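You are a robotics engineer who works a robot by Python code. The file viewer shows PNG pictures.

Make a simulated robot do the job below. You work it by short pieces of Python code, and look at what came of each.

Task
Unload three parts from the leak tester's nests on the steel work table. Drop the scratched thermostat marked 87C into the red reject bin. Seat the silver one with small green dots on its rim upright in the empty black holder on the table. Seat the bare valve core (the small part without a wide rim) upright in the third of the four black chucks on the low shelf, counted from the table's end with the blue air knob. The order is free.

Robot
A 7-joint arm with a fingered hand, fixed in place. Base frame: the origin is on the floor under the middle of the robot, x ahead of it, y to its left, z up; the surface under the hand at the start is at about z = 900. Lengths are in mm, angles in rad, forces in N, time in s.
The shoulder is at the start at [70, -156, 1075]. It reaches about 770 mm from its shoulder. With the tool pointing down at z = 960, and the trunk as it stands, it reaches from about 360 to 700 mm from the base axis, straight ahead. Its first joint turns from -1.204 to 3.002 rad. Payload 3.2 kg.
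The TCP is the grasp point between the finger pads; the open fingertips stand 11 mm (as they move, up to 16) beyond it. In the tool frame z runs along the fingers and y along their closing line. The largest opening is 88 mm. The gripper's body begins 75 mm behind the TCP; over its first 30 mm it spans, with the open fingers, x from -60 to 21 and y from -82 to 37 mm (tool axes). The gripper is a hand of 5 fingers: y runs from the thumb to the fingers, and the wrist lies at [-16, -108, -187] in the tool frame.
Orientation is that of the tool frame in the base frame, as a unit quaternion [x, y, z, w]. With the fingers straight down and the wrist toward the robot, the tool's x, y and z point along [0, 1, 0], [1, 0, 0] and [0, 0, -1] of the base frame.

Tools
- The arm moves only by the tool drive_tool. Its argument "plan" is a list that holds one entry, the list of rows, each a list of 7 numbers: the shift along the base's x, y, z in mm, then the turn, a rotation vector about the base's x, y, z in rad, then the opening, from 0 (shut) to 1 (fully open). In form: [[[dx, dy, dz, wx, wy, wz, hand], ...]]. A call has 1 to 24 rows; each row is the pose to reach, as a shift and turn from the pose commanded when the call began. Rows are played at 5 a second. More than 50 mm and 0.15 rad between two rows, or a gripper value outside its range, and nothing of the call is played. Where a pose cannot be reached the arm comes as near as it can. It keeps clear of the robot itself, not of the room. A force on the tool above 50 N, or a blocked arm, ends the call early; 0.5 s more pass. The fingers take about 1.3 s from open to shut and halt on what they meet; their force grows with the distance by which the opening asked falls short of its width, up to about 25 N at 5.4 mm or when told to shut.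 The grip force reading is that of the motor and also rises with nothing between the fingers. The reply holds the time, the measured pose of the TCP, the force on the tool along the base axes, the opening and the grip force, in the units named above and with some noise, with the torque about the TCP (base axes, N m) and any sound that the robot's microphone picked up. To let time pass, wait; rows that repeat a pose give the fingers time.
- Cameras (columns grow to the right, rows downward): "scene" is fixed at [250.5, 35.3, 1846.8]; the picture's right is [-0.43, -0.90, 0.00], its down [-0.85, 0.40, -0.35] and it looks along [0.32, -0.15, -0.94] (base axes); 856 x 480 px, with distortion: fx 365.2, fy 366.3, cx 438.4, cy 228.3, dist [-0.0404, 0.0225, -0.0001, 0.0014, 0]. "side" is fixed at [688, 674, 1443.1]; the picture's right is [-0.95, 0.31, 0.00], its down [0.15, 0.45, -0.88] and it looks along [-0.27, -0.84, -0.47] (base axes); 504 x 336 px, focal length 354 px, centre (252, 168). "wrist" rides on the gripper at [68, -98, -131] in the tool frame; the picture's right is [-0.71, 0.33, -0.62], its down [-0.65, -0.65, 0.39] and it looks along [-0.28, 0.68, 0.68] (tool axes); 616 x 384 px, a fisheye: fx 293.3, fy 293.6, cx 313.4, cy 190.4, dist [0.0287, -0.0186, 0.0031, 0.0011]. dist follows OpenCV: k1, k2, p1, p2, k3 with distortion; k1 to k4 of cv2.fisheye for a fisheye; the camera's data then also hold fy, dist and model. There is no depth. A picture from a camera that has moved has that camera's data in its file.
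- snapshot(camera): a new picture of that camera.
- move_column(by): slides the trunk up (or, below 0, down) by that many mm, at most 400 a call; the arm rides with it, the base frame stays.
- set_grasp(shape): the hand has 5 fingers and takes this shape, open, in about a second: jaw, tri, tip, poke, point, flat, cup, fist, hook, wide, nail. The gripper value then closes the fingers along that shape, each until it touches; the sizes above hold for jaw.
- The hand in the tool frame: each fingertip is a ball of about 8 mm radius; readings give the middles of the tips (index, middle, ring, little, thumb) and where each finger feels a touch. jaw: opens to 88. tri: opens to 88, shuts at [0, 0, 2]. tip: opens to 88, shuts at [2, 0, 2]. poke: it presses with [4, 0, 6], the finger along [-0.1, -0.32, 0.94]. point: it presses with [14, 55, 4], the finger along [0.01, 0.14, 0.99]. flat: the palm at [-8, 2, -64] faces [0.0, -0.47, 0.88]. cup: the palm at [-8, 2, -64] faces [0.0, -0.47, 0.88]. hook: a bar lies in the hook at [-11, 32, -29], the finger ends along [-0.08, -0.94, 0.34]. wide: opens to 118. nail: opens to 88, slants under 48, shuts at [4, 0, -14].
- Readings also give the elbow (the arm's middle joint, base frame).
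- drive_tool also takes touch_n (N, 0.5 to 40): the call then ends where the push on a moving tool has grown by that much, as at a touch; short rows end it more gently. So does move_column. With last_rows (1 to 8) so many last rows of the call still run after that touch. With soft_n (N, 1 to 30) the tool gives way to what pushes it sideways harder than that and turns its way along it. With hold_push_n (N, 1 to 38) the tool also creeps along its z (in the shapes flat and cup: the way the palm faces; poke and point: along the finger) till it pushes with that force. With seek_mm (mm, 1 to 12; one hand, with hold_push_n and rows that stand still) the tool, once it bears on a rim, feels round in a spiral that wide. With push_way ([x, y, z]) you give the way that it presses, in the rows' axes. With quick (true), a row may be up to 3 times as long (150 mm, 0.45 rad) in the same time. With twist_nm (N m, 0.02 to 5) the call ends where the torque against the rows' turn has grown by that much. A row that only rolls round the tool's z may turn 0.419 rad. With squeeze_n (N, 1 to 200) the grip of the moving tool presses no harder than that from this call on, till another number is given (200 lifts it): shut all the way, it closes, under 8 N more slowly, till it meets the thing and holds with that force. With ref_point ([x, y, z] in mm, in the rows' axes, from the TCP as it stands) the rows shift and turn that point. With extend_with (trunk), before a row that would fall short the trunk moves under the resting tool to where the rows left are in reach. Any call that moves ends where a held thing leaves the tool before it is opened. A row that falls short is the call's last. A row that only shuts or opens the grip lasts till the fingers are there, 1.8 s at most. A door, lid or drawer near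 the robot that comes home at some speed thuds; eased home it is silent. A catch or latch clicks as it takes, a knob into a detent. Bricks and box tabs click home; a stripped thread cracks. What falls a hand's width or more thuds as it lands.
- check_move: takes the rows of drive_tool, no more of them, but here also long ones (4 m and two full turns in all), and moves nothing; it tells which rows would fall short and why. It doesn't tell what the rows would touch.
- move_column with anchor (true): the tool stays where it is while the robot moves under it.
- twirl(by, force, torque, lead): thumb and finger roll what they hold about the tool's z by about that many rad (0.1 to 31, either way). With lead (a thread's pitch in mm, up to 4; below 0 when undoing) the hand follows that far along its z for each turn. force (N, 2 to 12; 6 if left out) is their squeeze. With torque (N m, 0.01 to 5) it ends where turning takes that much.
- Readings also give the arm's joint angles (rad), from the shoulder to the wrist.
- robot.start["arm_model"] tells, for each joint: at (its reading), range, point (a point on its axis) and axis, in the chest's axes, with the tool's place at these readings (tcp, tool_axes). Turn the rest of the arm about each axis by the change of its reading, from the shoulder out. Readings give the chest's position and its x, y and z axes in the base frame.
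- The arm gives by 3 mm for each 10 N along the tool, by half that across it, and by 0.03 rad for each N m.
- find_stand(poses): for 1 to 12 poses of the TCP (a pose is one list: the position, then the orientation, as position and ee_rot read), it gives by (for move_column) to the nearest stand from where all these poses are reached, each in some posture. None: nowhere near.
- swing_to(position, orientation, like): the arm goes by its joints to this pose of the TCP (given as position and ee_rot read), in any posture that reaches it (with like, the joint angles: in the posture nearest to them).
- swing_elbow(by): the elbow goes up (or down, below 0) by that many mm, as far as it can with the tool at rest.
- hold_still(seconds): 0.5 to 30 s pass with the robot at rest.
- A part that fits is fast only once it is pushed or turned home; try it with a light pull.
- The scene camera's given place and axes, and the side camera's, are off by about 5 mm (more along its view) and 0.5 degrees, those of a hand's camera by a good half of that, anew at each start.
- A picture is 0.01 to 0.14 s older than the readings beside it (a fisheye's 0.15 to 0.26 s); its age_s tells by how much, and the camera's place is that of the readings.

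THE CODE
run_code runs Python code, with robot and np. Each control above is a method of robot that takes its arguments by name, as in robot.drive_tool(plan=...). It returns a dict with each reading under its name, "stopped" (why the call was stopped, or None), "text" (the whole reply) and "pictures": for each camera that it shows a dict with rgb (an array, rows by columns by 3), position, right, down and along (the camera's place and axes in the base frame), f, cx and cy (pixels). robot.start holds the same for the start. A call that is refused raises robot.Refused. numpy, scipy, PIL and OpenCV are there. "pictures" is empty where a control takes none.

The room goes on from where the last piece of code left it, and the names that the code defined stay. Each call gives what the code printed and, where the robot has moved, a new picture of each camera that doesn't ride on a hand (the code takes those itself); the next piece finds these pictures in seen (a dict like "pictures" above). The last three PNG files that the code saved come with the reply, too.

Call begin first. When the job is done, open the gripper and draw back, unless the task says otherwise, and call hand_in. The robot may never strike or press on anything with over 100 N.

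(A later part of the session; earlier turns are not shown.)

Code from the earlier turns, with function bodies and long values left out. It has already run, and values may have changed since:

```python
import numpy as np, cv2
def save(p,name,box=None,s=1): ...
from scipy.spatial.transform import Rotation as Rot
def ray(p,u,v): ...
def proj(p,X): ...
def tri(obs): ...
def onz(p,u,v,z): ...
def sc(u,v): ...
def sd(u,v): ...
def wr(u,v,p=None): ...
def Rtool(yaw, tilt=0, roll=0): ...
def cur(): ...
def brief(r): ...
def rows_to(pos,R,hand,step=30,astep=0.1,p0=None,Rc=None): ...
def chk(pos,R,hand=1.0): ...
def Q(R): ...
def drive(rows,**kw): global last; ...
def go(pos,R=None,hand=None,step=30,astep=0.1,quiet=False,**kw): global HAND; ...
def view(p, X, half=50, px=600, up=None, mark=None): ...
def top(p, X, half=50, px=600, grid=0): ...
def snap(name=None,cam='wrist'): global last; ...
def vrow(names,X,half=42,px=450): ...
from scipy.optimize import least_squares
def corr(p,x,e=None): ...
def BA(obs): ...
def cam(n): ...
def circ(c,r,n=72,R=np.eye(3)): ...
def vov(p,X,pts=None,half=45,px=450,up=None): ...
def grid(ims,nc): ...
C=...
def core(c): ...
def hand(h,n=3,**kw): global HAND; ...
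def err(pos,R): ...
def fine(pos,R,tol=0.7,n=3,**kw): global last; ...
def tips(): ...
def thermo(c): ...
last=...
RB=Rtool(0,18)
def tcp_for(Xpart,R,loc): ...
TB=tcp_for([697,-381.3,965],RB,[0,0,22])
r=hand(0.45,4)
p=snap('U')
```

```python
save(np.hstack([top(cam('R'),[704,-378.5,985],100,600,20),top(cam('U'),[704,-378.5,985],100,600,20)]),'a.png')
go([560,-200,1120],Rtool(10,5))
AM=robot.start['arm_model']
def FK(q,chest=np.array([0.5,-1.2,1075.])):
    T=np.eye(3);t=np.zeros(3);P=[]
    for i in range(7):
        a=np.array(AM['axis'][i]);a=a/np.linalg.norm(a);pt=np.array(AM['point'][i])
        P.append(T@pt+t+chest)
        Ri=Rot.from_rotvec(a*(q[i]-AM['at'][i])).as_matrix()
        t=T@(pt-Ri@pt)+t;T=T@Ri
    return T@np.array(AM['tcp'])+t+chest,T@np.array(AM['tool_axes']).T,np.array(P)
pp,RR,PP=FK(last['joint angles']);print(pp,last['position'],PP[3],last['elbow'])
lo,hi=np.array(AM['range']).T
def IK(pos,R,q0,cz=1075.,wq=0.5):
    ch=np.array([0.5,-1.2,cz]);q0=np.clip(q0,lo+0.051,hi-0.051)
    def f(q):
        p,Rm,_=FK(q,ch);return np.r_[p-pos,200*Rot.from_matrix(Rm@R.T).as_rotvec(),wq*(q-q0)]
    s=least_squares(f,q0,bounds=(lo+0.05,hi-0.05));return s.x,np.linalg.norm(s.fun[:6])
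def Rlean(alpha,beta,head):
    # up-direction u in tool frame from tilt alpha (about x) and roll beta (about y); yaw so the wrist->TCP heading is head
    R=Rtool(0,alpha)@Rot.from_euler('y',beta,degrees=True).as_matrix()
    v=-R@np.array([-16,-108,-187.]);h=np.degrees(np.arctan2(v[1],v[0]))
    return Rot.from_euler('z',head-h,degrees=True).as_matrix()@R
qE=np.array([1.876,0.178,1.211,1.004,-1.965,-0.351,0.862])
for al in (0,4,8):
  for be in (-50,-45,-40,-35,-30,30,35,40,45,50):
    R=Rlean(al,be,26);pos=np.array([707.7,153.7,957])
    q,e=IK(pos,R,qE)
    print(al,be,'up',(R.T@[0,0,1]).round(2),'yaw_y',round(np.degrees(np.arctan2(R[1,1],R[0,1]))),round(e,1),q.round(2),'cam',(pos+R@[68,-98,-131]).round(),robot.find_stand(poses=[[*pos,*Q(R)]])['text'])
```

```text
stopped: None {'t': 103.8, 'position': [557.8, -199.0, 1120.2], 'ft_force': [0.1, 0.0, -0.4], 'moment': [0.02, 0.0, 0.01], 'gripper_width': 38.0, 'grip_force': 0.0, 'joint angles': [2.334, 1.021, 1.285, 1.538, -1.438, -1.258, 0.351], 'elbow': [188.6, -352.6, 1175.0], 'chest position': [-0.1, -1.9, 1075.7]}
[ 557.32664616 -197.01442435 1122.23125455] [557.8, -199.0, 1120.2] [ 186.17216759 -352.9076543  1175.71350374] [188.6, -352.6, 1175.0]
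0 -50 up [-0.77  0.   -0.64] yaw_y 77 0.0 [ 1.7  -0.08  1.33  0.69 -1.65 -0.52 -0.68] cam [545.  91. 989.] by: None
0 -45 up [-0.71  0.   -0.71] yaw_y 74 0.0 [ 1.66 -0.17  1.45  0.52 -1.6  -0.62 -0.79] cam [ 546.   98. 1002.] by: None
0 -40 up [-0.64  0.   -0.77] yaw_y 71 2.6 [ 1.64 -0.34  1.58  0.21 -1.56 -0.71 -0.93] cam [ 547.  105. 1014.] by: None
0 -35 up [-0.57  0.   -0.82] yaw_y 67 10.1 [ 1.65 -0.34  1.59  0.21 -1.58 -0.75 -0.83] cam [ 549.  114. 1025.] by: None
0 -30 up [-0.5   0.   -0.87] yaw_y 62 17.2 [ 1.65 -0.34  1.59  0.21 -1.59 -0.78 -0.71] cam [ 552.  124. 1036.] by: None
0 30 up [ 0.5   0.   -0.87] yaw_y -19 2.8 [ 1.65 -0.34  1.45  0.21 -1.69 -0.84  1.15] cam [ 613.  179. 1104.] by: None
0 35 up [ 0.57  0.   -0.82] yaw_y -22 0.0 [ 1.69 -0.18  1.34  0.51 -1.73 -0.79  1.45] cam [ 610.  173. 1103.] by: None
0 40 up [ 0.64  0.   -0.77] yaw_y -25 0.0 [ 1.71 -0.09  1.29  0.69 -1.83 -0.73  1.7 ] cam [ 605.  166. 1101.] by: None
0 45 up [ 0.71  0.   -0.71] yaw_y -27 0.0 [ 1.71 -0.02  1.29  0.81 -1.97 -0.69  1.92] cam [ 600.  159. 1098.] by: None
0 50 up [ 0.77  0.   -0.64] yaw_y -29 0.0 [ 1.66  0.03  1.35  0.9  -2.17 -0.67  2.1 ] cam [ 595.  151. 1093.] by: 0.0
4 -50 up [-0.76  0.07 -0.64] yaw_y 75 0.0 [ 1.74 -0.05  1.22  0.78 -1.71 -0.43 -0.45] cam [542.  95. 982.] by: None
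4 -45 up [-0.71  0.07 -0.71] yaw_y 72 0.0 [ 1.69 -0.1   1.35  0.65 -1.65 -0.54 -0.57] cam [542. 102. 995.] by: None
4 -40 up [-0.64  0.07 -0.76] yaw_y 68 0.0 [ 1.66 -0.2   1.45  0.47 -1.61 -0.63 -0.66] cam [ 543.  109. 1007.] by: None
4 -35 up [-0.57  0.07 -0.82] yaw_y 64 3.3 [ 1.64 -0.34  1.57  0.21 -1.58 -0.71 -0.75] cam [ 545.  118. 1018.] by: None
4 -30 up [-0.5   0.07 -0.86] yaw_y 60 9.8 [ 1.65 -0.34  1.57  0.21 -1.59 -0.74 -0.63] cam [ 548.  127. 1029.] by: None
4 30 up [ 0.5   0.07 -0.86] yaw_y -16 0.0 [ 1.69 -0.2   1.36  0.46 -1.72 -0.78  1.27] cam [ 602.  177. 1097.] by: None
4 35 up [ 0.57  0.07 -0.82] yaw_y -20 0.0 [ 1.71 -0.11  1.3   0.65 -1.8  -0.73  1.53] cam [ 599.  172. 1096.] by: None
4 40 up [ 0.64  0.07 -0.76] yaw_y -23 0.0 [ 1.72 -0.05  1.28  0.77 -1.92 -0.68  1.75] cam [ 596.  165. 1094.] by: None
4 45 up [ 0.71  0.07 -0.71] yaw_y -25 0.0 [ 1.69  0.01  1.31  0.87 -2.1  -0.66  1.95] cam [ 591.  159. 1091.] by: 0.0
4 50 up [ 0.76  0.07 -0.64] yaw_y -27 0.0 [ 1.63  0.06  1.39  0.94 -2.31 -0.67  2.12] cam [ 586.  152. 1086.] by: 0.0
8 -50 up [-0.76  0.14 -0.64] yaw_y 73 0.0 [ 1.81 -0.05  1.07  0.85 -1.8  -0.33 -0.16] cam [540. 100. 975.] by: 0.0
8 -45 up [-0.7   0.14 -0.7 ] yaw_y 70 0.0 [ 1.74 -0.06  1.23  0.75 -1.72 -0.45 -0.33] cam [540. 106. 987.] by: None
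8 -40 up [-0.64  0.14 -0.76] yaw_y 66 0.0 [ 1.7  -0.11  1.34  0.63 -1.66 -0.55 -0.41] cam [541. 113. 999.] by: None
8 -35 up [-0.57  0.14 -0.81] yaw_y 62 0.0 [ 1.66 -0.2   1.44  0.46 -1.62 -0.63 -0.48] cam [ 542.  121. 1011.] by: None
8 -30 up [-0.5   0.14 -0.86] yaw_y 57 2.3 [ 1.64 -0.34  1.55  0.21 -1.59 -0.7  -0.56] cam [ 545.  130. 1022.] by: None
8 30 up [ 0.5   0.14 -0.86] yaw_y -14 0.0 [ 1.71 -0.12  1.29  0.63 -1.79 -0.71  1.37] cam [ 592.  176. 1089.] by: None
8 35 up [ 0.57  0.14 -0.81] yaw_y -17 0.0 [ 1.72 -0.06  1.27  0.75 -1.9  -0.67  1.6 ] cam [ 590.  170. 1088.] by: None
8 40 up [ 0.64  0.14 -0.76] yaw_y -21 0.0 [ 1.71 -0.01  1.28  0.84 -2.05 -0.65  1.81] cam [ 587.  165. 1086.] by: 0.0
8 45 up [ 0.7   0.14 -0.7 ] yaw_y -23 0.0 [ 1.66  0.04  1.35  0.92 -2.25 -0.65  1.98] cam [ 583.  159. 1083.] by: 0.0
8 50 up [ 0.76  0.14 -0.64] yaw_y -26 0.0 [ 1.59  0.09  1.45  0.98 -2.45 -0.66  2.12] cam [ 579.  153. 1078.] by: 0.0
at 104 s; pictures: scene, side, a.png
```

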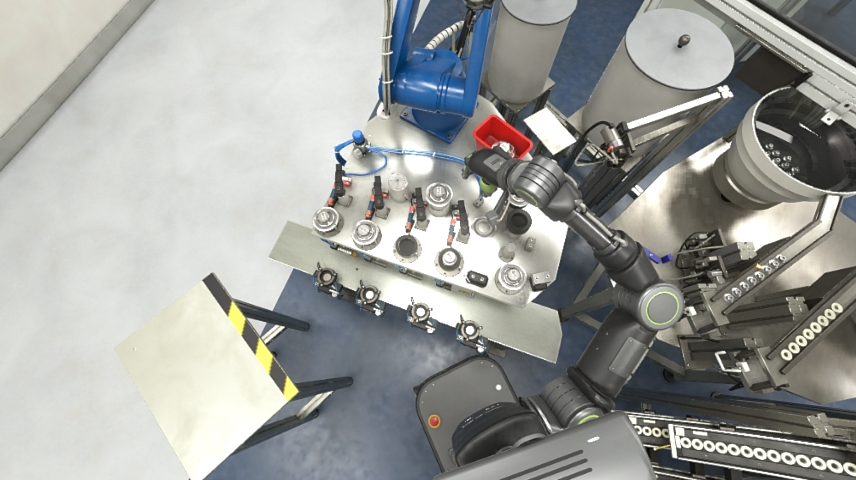

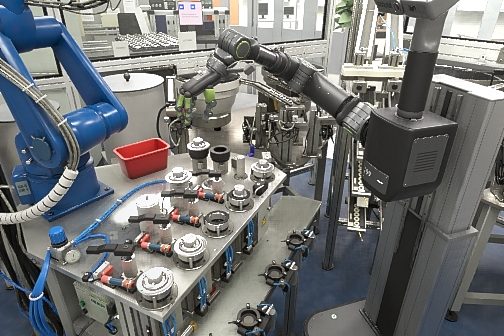

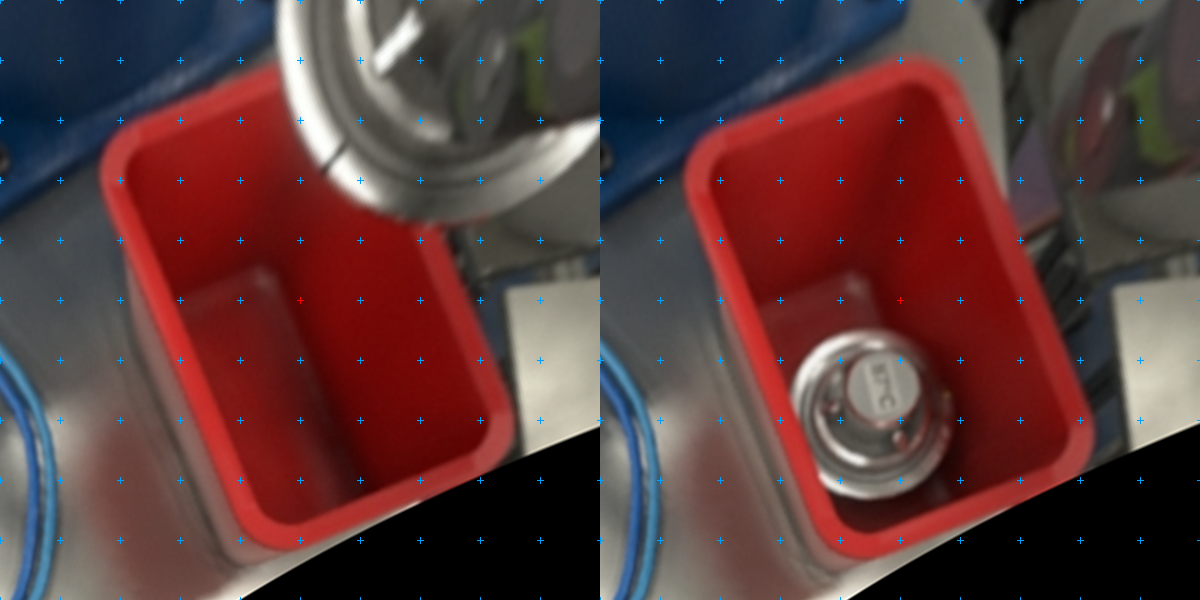

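```python
qq=np.array(last['joint angles'])
for hd in (-20,0,15,26,40,55):
    R=Rlean(2,-46,hd);pos=np.array([473.6,-295.6,1003])
    for cz in (1075,1175):
        q,e=IK(pos,R,qq,cz)
        print(hd,cz,round(e,1),q.round(2),'elb',FK(q,np.array([0,0,cz]))[2][3].round(),'wr',FK(q,np.array([0,0,cz]))[2][5].round(),'cam',(pos+R@[68,-98,-131]).round())
    print(robot.find_stand(poses=[[*pos,*Q(R)]])['text'])
def ovtop(p,X,half,px,P,g=0):
    im=top(p,X,half,px,g).copy()
    cols=[(255,0,0),(0,200,0),(0,80,255),(255,0,255),(255,160,0),(0,200,200)]
    o=np.array(p['position'])
    for i,PP in enumerate(P):
        for q in np.atleast_2d(PP):
            q=o+(q-o)*(X[2]-o[2])/(q[2]-o[2])
            cv2.circle(im,(int(round(px/2-(q[1]-X[1])/half*px/2-.5)),int(round(px/2-(q[0]-X[0])/half*px/2-.5))),1,cols[i%6],-1)
    return im
HO=np.array([473.6,-295.6,982.]);C[7]=np.array([537,-325.5,1007.])
save(grid([ovtop(cam(n),[505,-310,984],75,700,[circ(HO,20.5),circ(HO,31.5),circ(C[7]-[0,0,1],14),circ(C[7]-[0,0,22.5],34.5)]) for n in ('J','K','B','tri')],2),'a.png')
```

```text
-20 1075 0.0 [ 2.19  1.69  1.22  2.35 -2.26 -1.22  0.  ] elb [  73. -404. 1067.] wr [ 316. -237. 1141.] cam [ 320. -216. 1042.]
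-20 1175 0.0 [ 2.    1.73  1.03  2.38 -2.63 -1.02  0.22] elb [  62. -403. 1157.] wr [ 316. -237. 1141.] cam [ 320. -216. 1042.]
by: 0.0
0 1075 0.0 [ 2.17  1.86  1.27  2.29 -1.91 -0.96 -0.56] elb [  38. -400. 1044.] wr [ 306. -294. 1140.] cam [ 302. -273. 1042.]
0 1175 0.0 [ 1.96  1.91  1.1   2.32 -2.22 -0.66 -0.42] elb [  20. -397. 1142.] wr [ 306. -294. 1141.] cam [ 302. -273. 1042.]
by: 0.0
15 1075 0.0 [ 2.26  1.9   1.21  2.17 -1.54 -0.92 -1.05] elb [  34. -398. 1034.] wr [ 312. -338. 1140.] cam [ 302. -319. 1042.]
15 1175 0.0 [ 2.06  1.96  1.05  2.19 -1.65 -0.62 -1.13] elb [  13. -393. 1130.] wr [ 312. -338. 1140.] cam [ 302. -319. 1042.]
by: 0.0
26 1075 0.0 [ 2.36  1.88  1.13  2.05 -1.29 -0.99 -1.38] elb [  42. -398. 1031.] wr [ 323. -368. 1140.] cam [ 310. -351. 1042.]
26 1175 0.0 [ 2.27  1.98  0.9   2.07 -1.35 -0.76 -1.56] elb [  22. -391. 1112.] wr [ 323. -368. 1140.] cam [ 310. -351. 1042.]
by: 0.0
40 1075 0.0 [ 2.43  1.81  1.03  1.86 -1.02 -1.12 -1.74] elb [  58. -401. 1040.] wr [ 345. -402. 1140.] cam [ 328. -389. 1042.]
40 1175 0.0 [ 2.49  1.93  0.74  1.88 -1.09 -0.98 -1.92] elb [  43. -393. 1107.] wr [ 345. -402. 1140.] cam [ 328. -389. 1042.]
by: 0.0
55 1075 0.0 [ 2.31  1.65  1.07  1.64 -0.74 -1.28 -2.08] elb [  83. -404. 1070.] wr [ 377. -431. 1140.] cam [ 357. -423. 1042.]
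55 1175 0.0 [ 2.33  1.7   0.77  1.66 -0.71 -1.11 -2.32] elb [  75. -403. 1153.] wr [ 377. -431. 1140.] cam [ 357. -423. 1042.]
by: 0.0
at 104 s; pictures: scene, side, a.png
```

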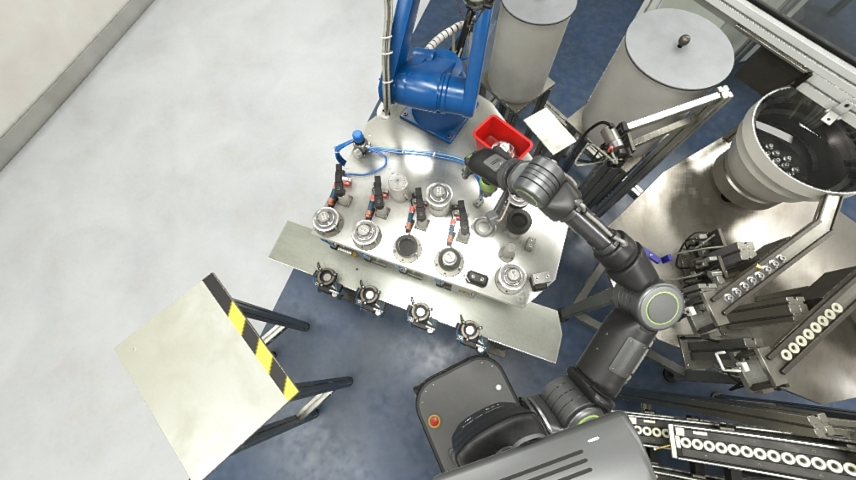

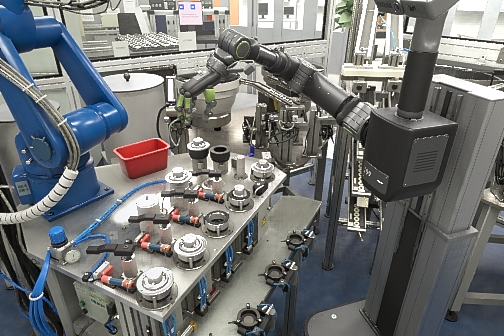

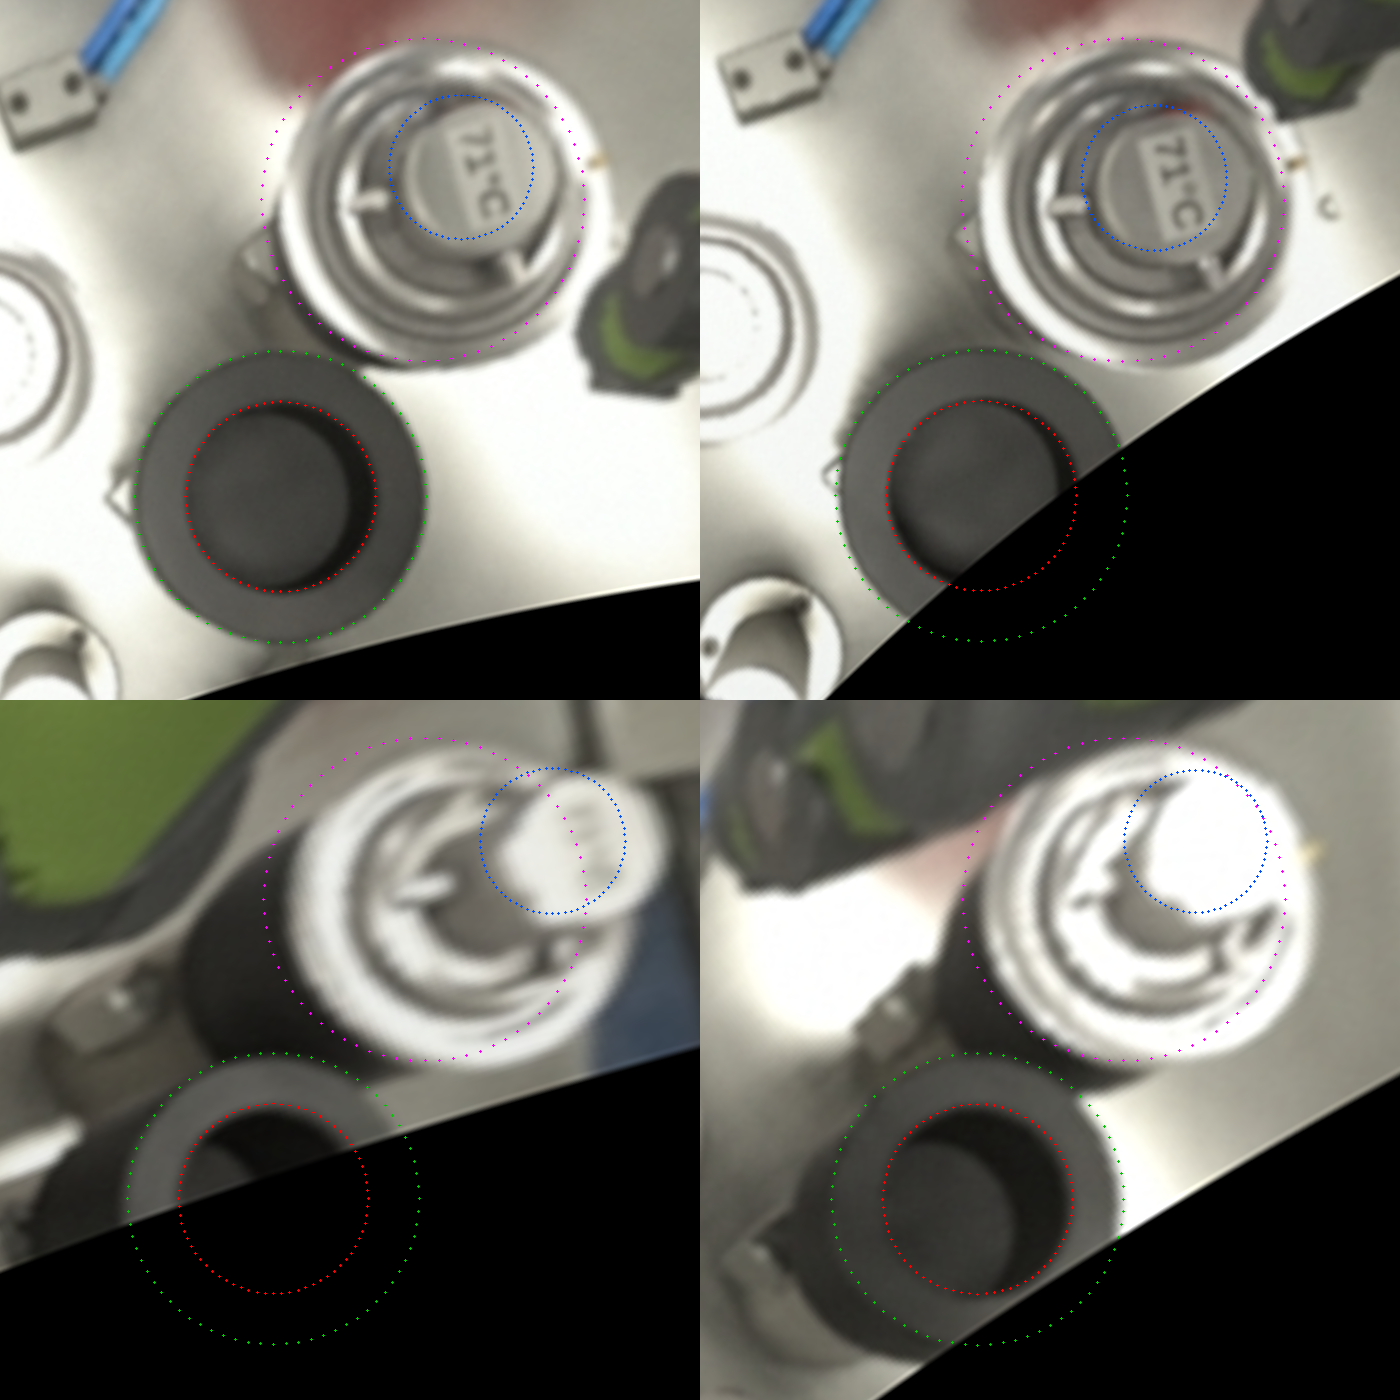

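```python
last=robot.set_grasp(shape='tip');HAND=0.55
R1=Rlean(2,-46,26)
PIN=np.array([1,0,2.2])
T1=np.array([707.7,153.7,954.5])-R1@PIN;print(T1)
go([600,30,1090],Rlean(2,-30,22))
chk(T1+[-15,-7,75],R1,0.55)
go(T1+[-15,-7,75],R1,step=20)
chk(T1,R1,0.55)
p=snap('V');brief(last)
save(p,'a.png',None,2)
```

```text
[706.82623454 153.87616446 956.74621905]
stopped: None {'t': 107.2, 'position': [599.9, 31.0, 1092.7], 'ft_force': [0.0, -0.3, -0.3], 'moment': [-0.02, -0.05, 0.02], 'gripper_width': 48.6, 'grip_force': 0.0, 'joint angles': [2.173, 0.443, 1.339, 1.374, -1.473, -0.991, -0.154], 'elbow': [267.6, -238.4, 1203.6], 'chest position': [0.3, -1.8, 1074.4]}
every row is in reach
fingertips at the last pose, as now bent (base frame): [[702.0, 176.0, 1030.0], [671.0, 150.0, 1065.0], [677.0, 144.0, 1083.0], [681.0, 139.0, 1097.0], [685.0, 115.0, 1028.0]]
stopped: None {'t': 109.5, 'position': [693.5, 146.4, 1030.8], 'ft_force': [-0.7, 0.6, -0.5], 'moment': [-0.01, 0.06, 0.01], 'gripper_width': 48.6, 'grip_force': 0.0, 'joint angles': [1.869, -0.045, 1.346, 0.747, -1.506, -0.66, -0.649], 'elbow': [306.1, -119.0, 1140.6], 'chest position': [0.5, -1.4, 1074.4]}
every row is in reach
fingertips at the last pose, as now bent (base frame): [[716.0, 184.0, 956.0], [684.0, 157.0, 991.0], [690.0, 152.0, 1009.0], [694.0, 147.0, 1023.0], [698.0, 122.0, 954.0]]
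stopped: None {'t': 110.1, 'position': [693.7, 146.6, 1030.8], 'ft_force': [0.1, 0.3, -0.4], 'moment': [0.01, 0.0, -0.02], 'gripper_width': 48.6, 'grip_force': 0.0, 'joint angles': [1.869, -0.045, 1.346, 0.745, -1.506, -0.66, -0.651], 'elbow': [306.1, -119.0, 1140.6], 'chest position': [1.4, 0.0, 1074.4]}
at 110 s; pictures: scene, side, a.png
```

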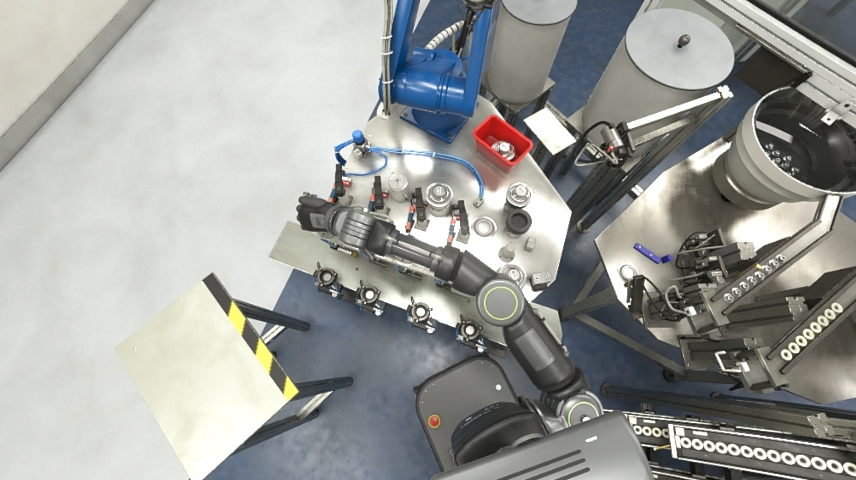

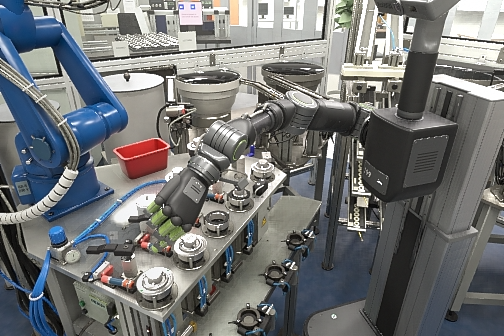

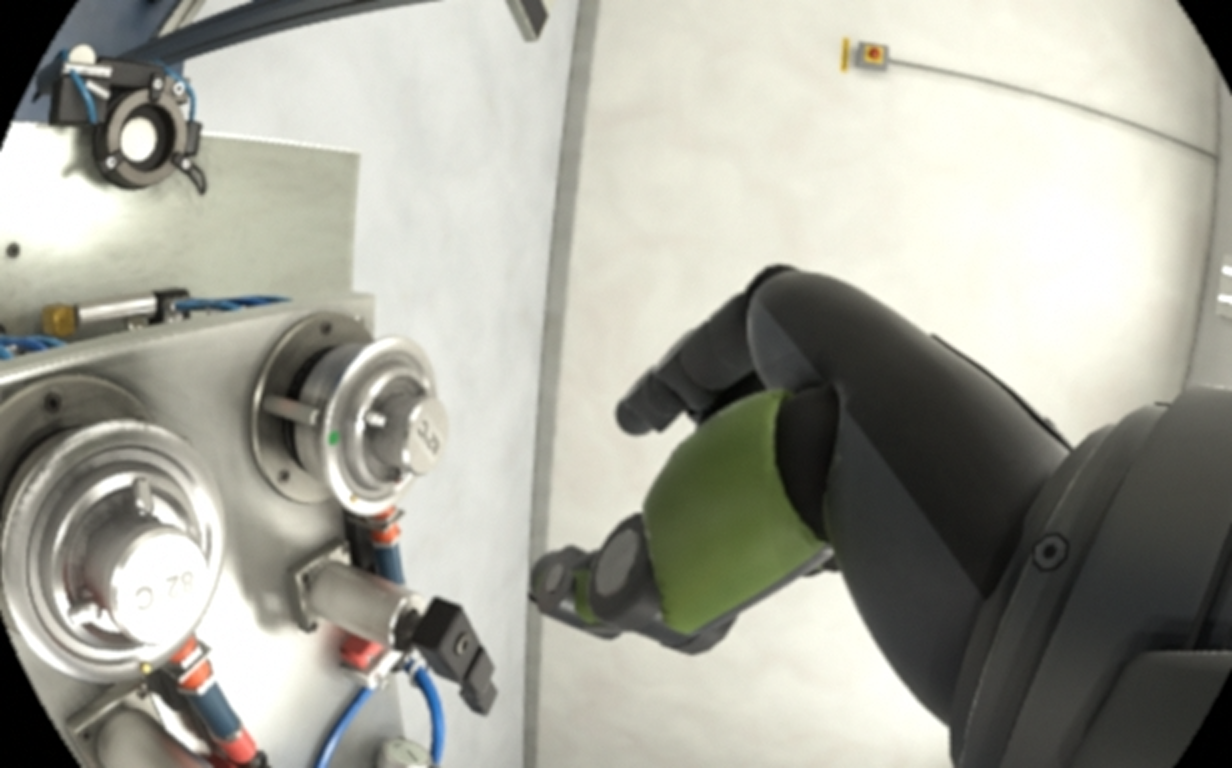

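```python
def w2(n,u,v): return (cam(n),(u+.5)/2-.5,(v+.5)/2-.5)
print('L1',tri([w2('V',463,643),w2('C',481,160),w2('L',741,199)]))
def thermo(c): return [circ(c-[0,0,1],14,36),circ(c-[0,0,22.5],34.5,48)]
save(grid([top(cam(n),C[1]-[0,0,11],40,480,10) for n in 'VEDLPC'],3),'a.png')
rib=lambda c,a,z: np.array([c+[r*np.cos(np.radians(a)),r*np.sin(np.radians(a)),z] for r in (14,16,18,20,22)])
save(grid([vov(cam(n),C[1]-[0,0,12],thermo(C[1])+[np.vstack([rib(C[1],a,-11) for a in (72,192,312)])],40,600) for n in 'VE']+[vov(cam(n),C[2]-[0,0,12],thermo(C[2])+[circ(C[2]-[0,0,11],18,24)],40,600) for n in 'VL'],2),'b.png')
```

```text
L1 (array([762. ,  90.6, 976.5]), [0.6, 0.4, 0.9])
at 110 s; pictures: a.png, b.png
```

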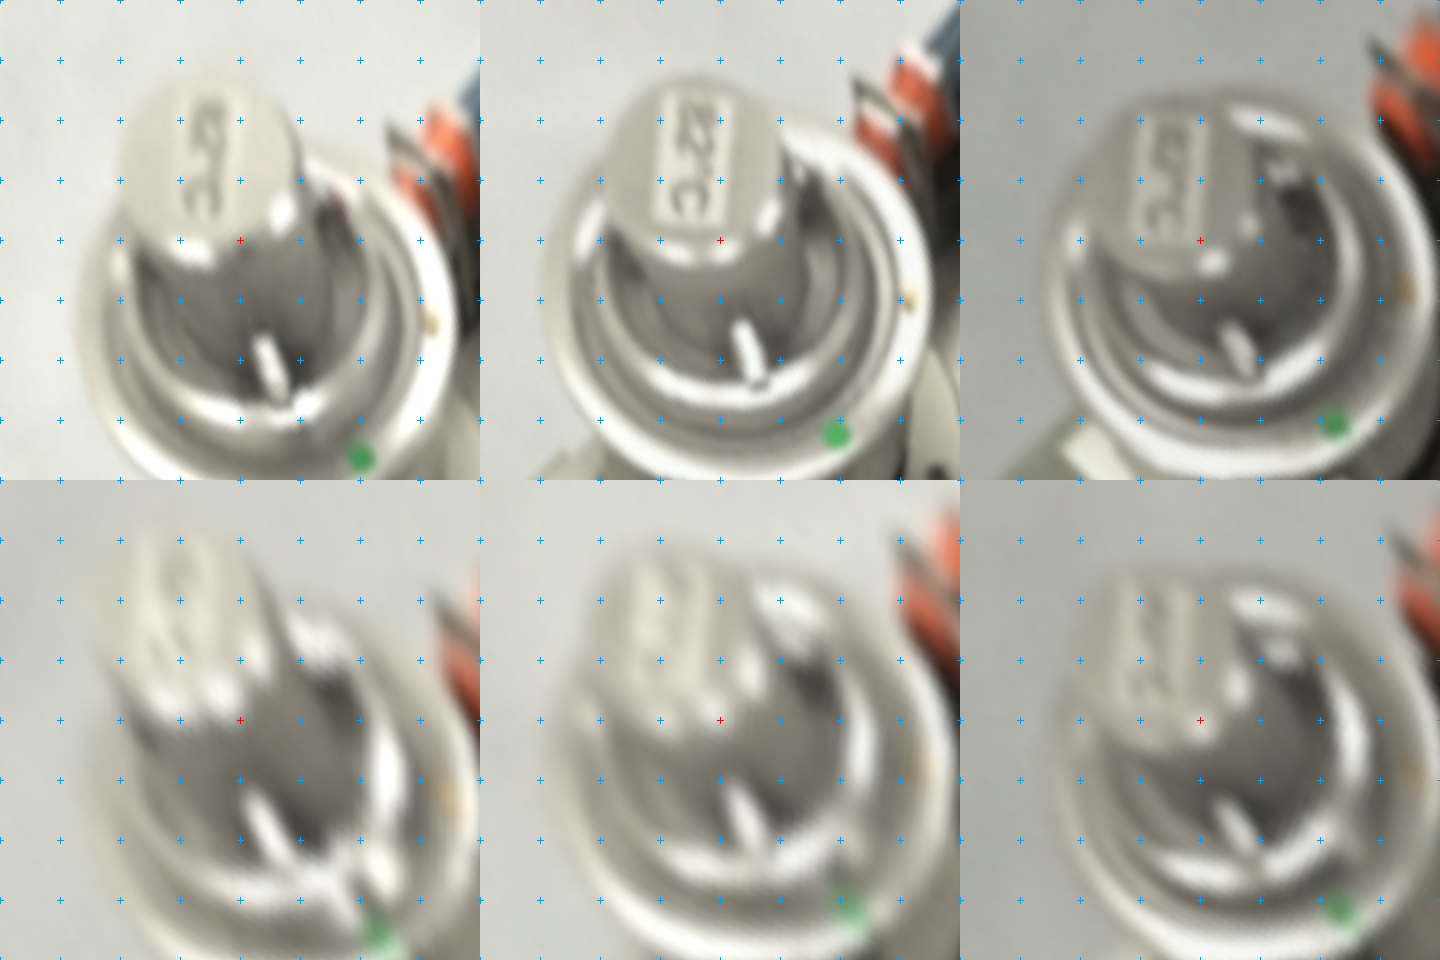

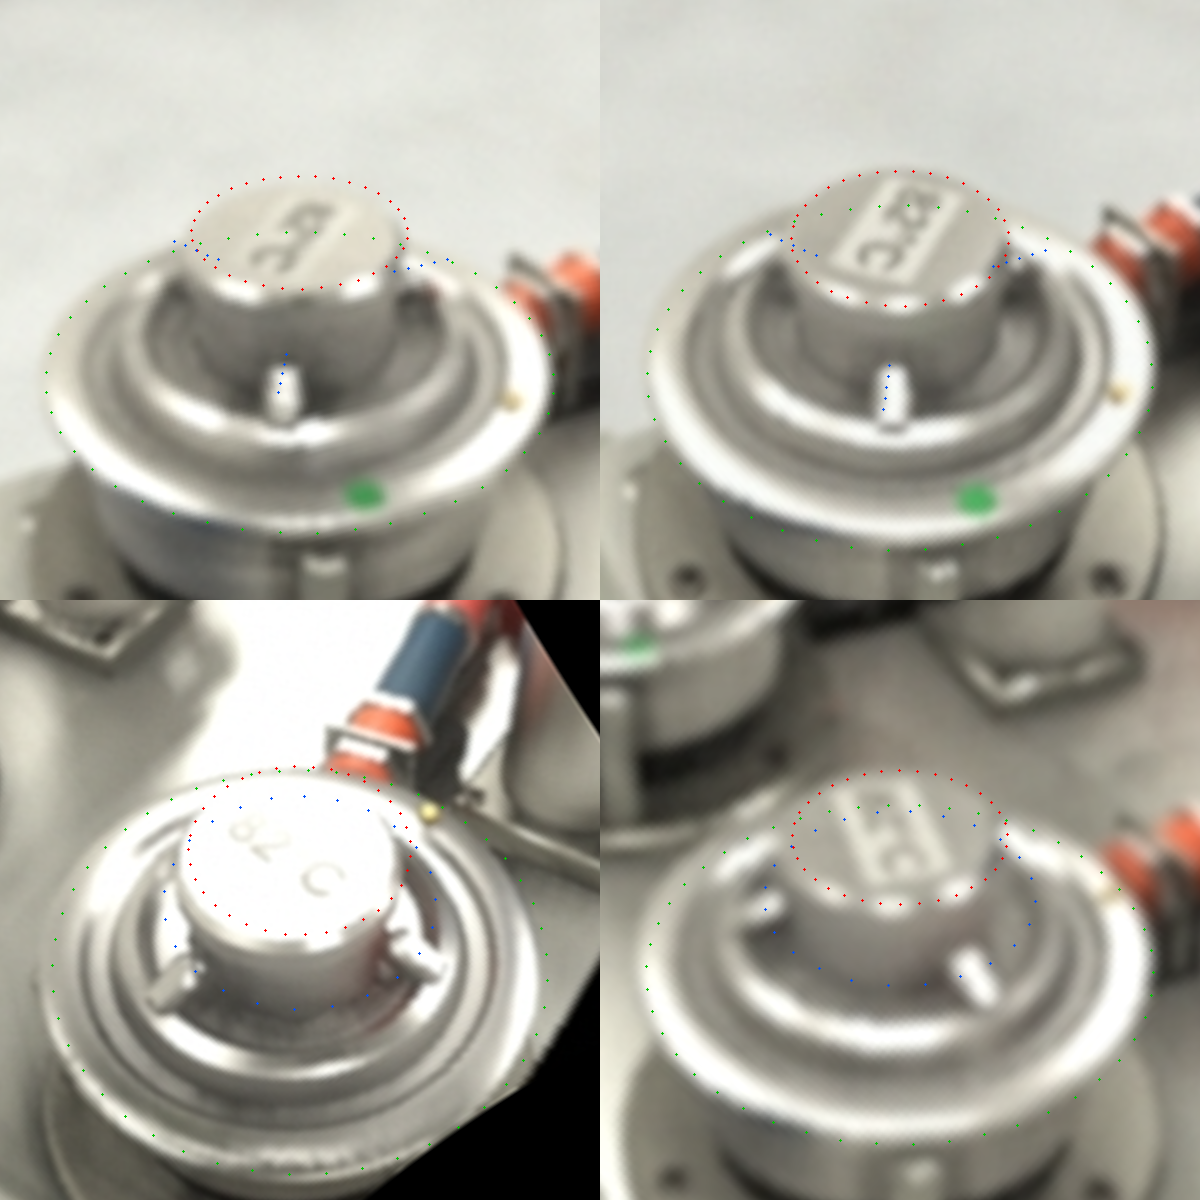

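```python
go(T1+[0,0,50],R1,step=10,touch_n=4)
hand(0.45)
go(T1+[0,0,20],R1,step=8,touch_n=4)
p=snap('X');brief(last);print(err(T1+[0,0,20],R1));print(tips().round(1))
save(p,'a.png',None,2)
save(vov(cam('X'),C[1]+[0,0,0],thermo(C[1])+[tips()],50,900),'b.png')
```

```text
stopped: None {'t': 112.5, 'position': [706.2, 154.0, 1005.9], 'ft_force': [-0.7, -0.7, -0.1], 'moment': [-0.01, 0.0, 0.0], 'gripper_width': 48.6, 'grip_force': 0.0, 'joint angles': [1.791, -0.138, 1.344, 0.583, -1.477, -0.621, -0.73], 'elbow': [309.7, -92.0, 1122.9], 'chest position': [1.5, 0.0, 1074.4]}
stopped: None {'t': 116.0, 'position': [706.5, 153.5, 976.7], 'ft_force': [-1.2, 0.5, -0.4], 'moment': [-0.06, -0.01, -0.01], 'gripper_width': 42.9, 'grip_force': 0.1, 'joint angles': [1.765, -0.115, 1.285, 0.642, -1.506, -0.569, -0.661], 'elbow': [313.9, -101.4, 1113.5], 'chest position': [1.5, 0.0, 1074.4]}
stopped: None {'t': 116.6, 'position': [706.7, 153.3, 977.0], 'ft_force': [0.1, -0.7, -0.3], 'moment': [-0.02, 0.0, 0.0], 'gripper_width': 42.9, 'grip_force': 0.0, 'joint angles': [1.765, -0.115, 1.283, 0.642, -1.506, -0.567, -0.66], 'elbow': [313.9, -101.4, 1113.5], 'chest position': [1.5, 0.0, 1074.4]}
(array([ 0.12623454,  0.57616446, -0.25378095]), array([-0.00106123, -0.00434458,  0.00096905]))
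[[ 716.1  179.7  976.2]
 [ 685.   158.6 1012.7]
 [ 691.3  151.9 1029.7]
 [ 695.6  147.2 1043.8]
 [ 701.1  125.4  973.9]]
at 117 s; pictures: scene, side, a.png, b.png
```

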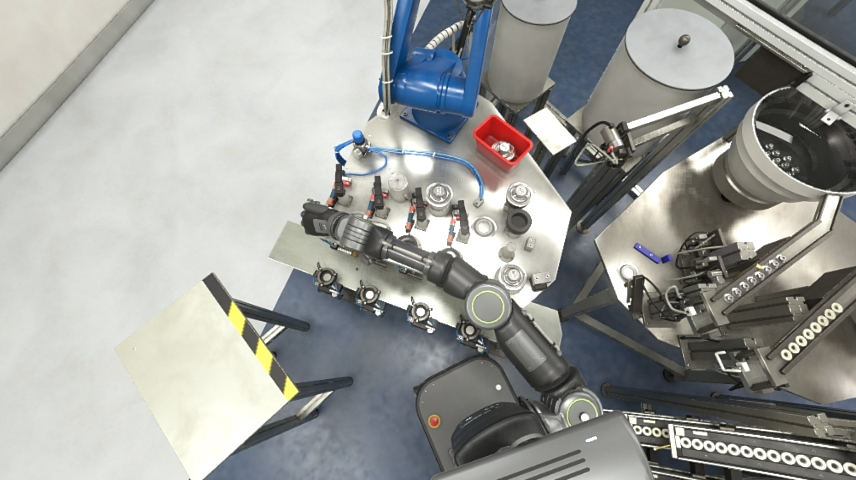

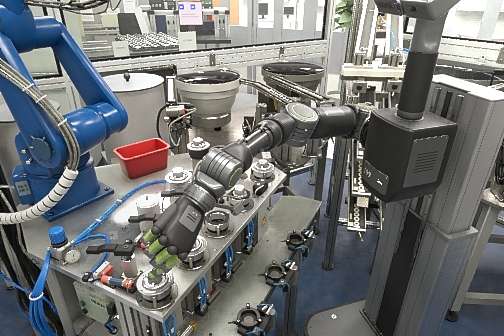

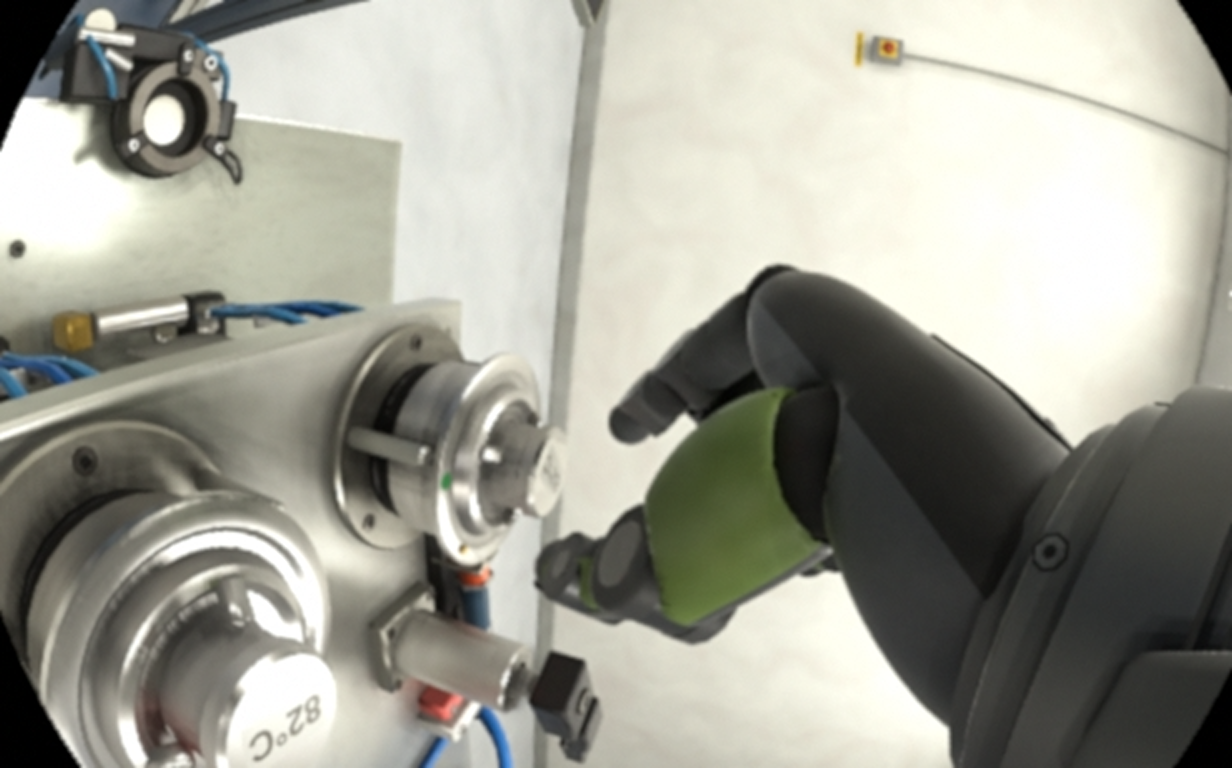

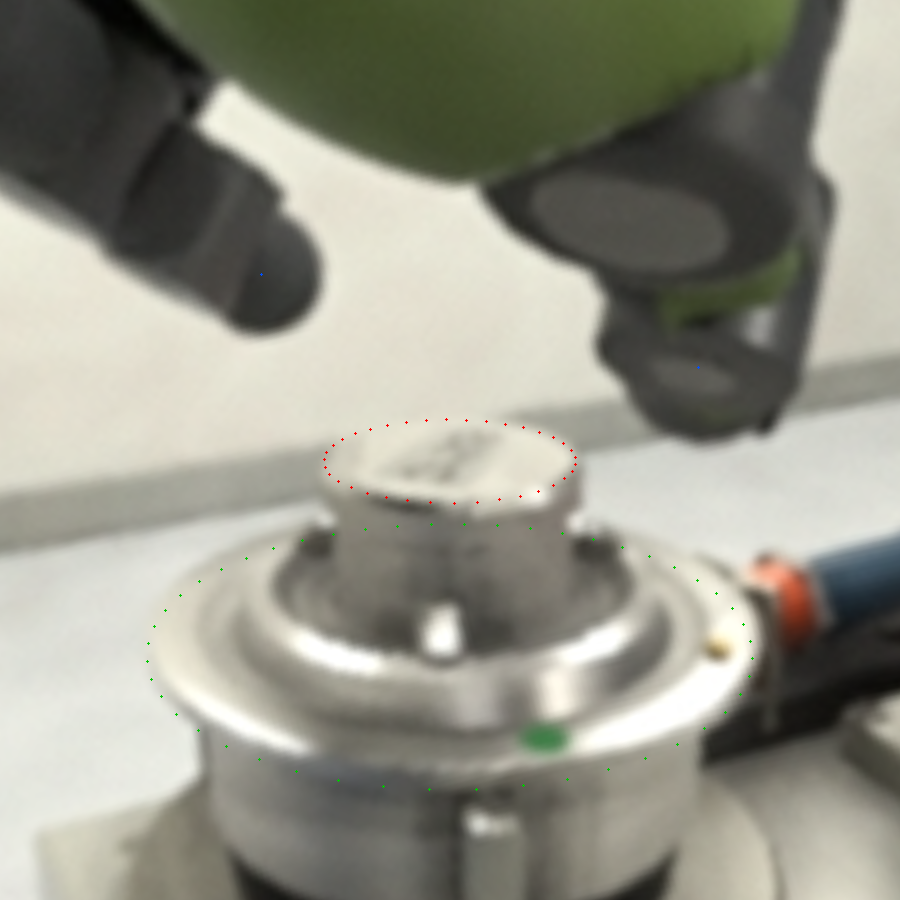

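```python
r=drive([[-0.3*i/7,0.8*i/7,-20*i/7,0,0,0,HAND] for i in range(1,8)],touch_n=2.5);brief(r)
p=snap('Y');brief(last);print(err(T1,R1));print(tips().round(1),last.get('touch'))
save(vov(cam('Y'),C[1]+[0,0,0],thermo(C[1])+[tips()],50,900),'b.png')
```

```text
stopped: None {'t': 118.5, 'position': [705.3, 154.8, 957.3], 'ft_force': [-0.2, 1.0, -0.1], 'moment': [-0.02, 0.0, -0.02], 'gripper_width': 42.9, 'grip_force': 0.1, 'joint angles': [1.723, -0.11, 1.295, 0.658, -1.58, -0.545, -0.621], 'elbow': [312.6, -101.6, 1102.1], 'chest position': [1.5, 0.0, 1074.6]}
stopped: None {'t': 119.1, 'position': [705.3, 154.9, 957.5], 'ft_force': [-0.3, 0.0, 0.6], 'moment': [0.01, -0.01, 0.05], 'gripper_width': 42.9, 'grip_force': 0.1, 'joint angles': [1.723, -0.11, 1.295, 0.658, -1.58, -0.545, -0.621], 'elbow': [312.6, -101.6, 1102.1], 'chest position': [1.5, 0.1, 1074.6]}
(array([ 1.52623454, -1.02383554, -0.75378095]), array([-0.00106123, -0.00434458,  0.00096905]))
[[ 714.7  181.3  956.7]
 [ 683.6  160.2  993.2]
 [ 689.9  153.5 1010.2]
 [ 694.2  148.8 1024.3]
 [ 699.7  127.   954.4]] None
at 119 s; pictures: scene, side, b.png
```

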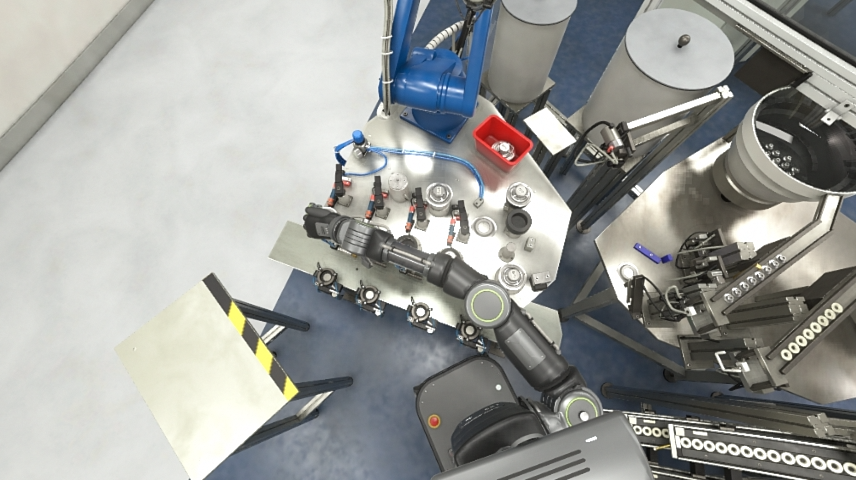

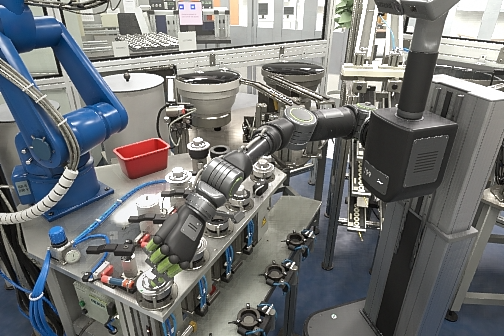

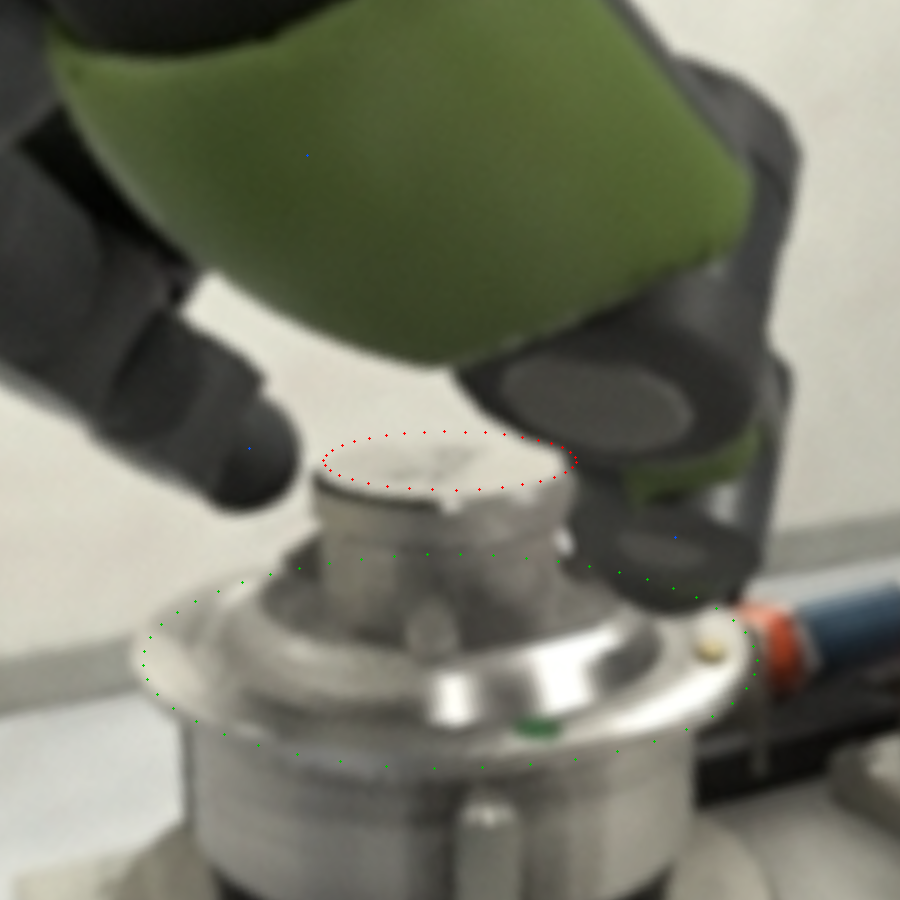

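```python
r=drive([[0.2,0.2,-0.8,0,0,0,HAND],[0.3,0.3,-1.6,0,0,0,HAND]],touch_n=2.5);brief(r)
r=hand(0.0,4,squeeze_n=7)
r=robot.hold_still(seconds=1.5);last=r
print(r['text'])
p=snap('Z');print(tips().round(1))
def touches():
    p,R=cur();return [None if t is None else (p+R@np.array(t)).round(1) for t in last.get('touch',[])]
print(touches())
save(vov(cam('Z'),C[1]+[0,0,0],thermo(C[1])+[tips()],50,900),'b.png')
```

```text
stopped: None {'t': 119.9, 'position': [705.6, 153.9, 954.4], 'ft_force': [-0.3, -0.7, 0.3], 'moment': [0.01, 0.03, -0.03], 'gripper_width': 42.9, 'grip_force': 0.0, 'joint angles': [1.717, -0.11, 1.293, 0.654, -1.578, -0.539, -0.625], 'elbow': [312.9, -105.7, 1105.0], 'chest position': [1.5, 0.0, 1074.6]}
t: 123.7
position: [705.6, 154.0, 954.7]
ee_rot: [0.139, 0.911, -0.04, 0.387]
ft_force: [-0.1, -0.8, 0.6]
mean force: [-0.99, -0.37, 0.27]
moment: [0.04, 0.01, 0.02]
gripper_width: 24.9
grip_force: 6.9
shape: tip
fingertips: [[2.0, 25.2, 2.0], [-9.7, -0.7, -48.6], [-28.2, -2.5, -55.6], [-42.2, -5.4, -59.5], [-0.2, -15.3, 1.9]]
touch: [[0.0, 20.1, 2.8], -, -, -, [0.1, -9.4, 1.5]]
joint angles: [1.716, -0.112, 1.295, 0.649, -1.574, -0.539, -0.63]
elbow: [310.5, -100.4, 1100.6]
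trunk travel left (down, up): [-700.0, 140.0]
chest position: [1.2, 0.0, 1074.6]
chest axes: [[1.0, 0.0, -0.001], [0.0, 1.0, 0.0003], [0.001, -0.0003, 1.0]]
[[ 712.8  178.2  952.7]
 [ 678.1  159.9  995.5]
 [ 685.   155.4 1013.6]
 [ 690.7  150.2 1026.2]
 [ 702.7  139.   953. ]]
[array([713.4, 172.5, 953.4]), None, None, None, array([704.1, 145.8, 953.3])]
at 124 s; pictures: scene, side, b.png
```

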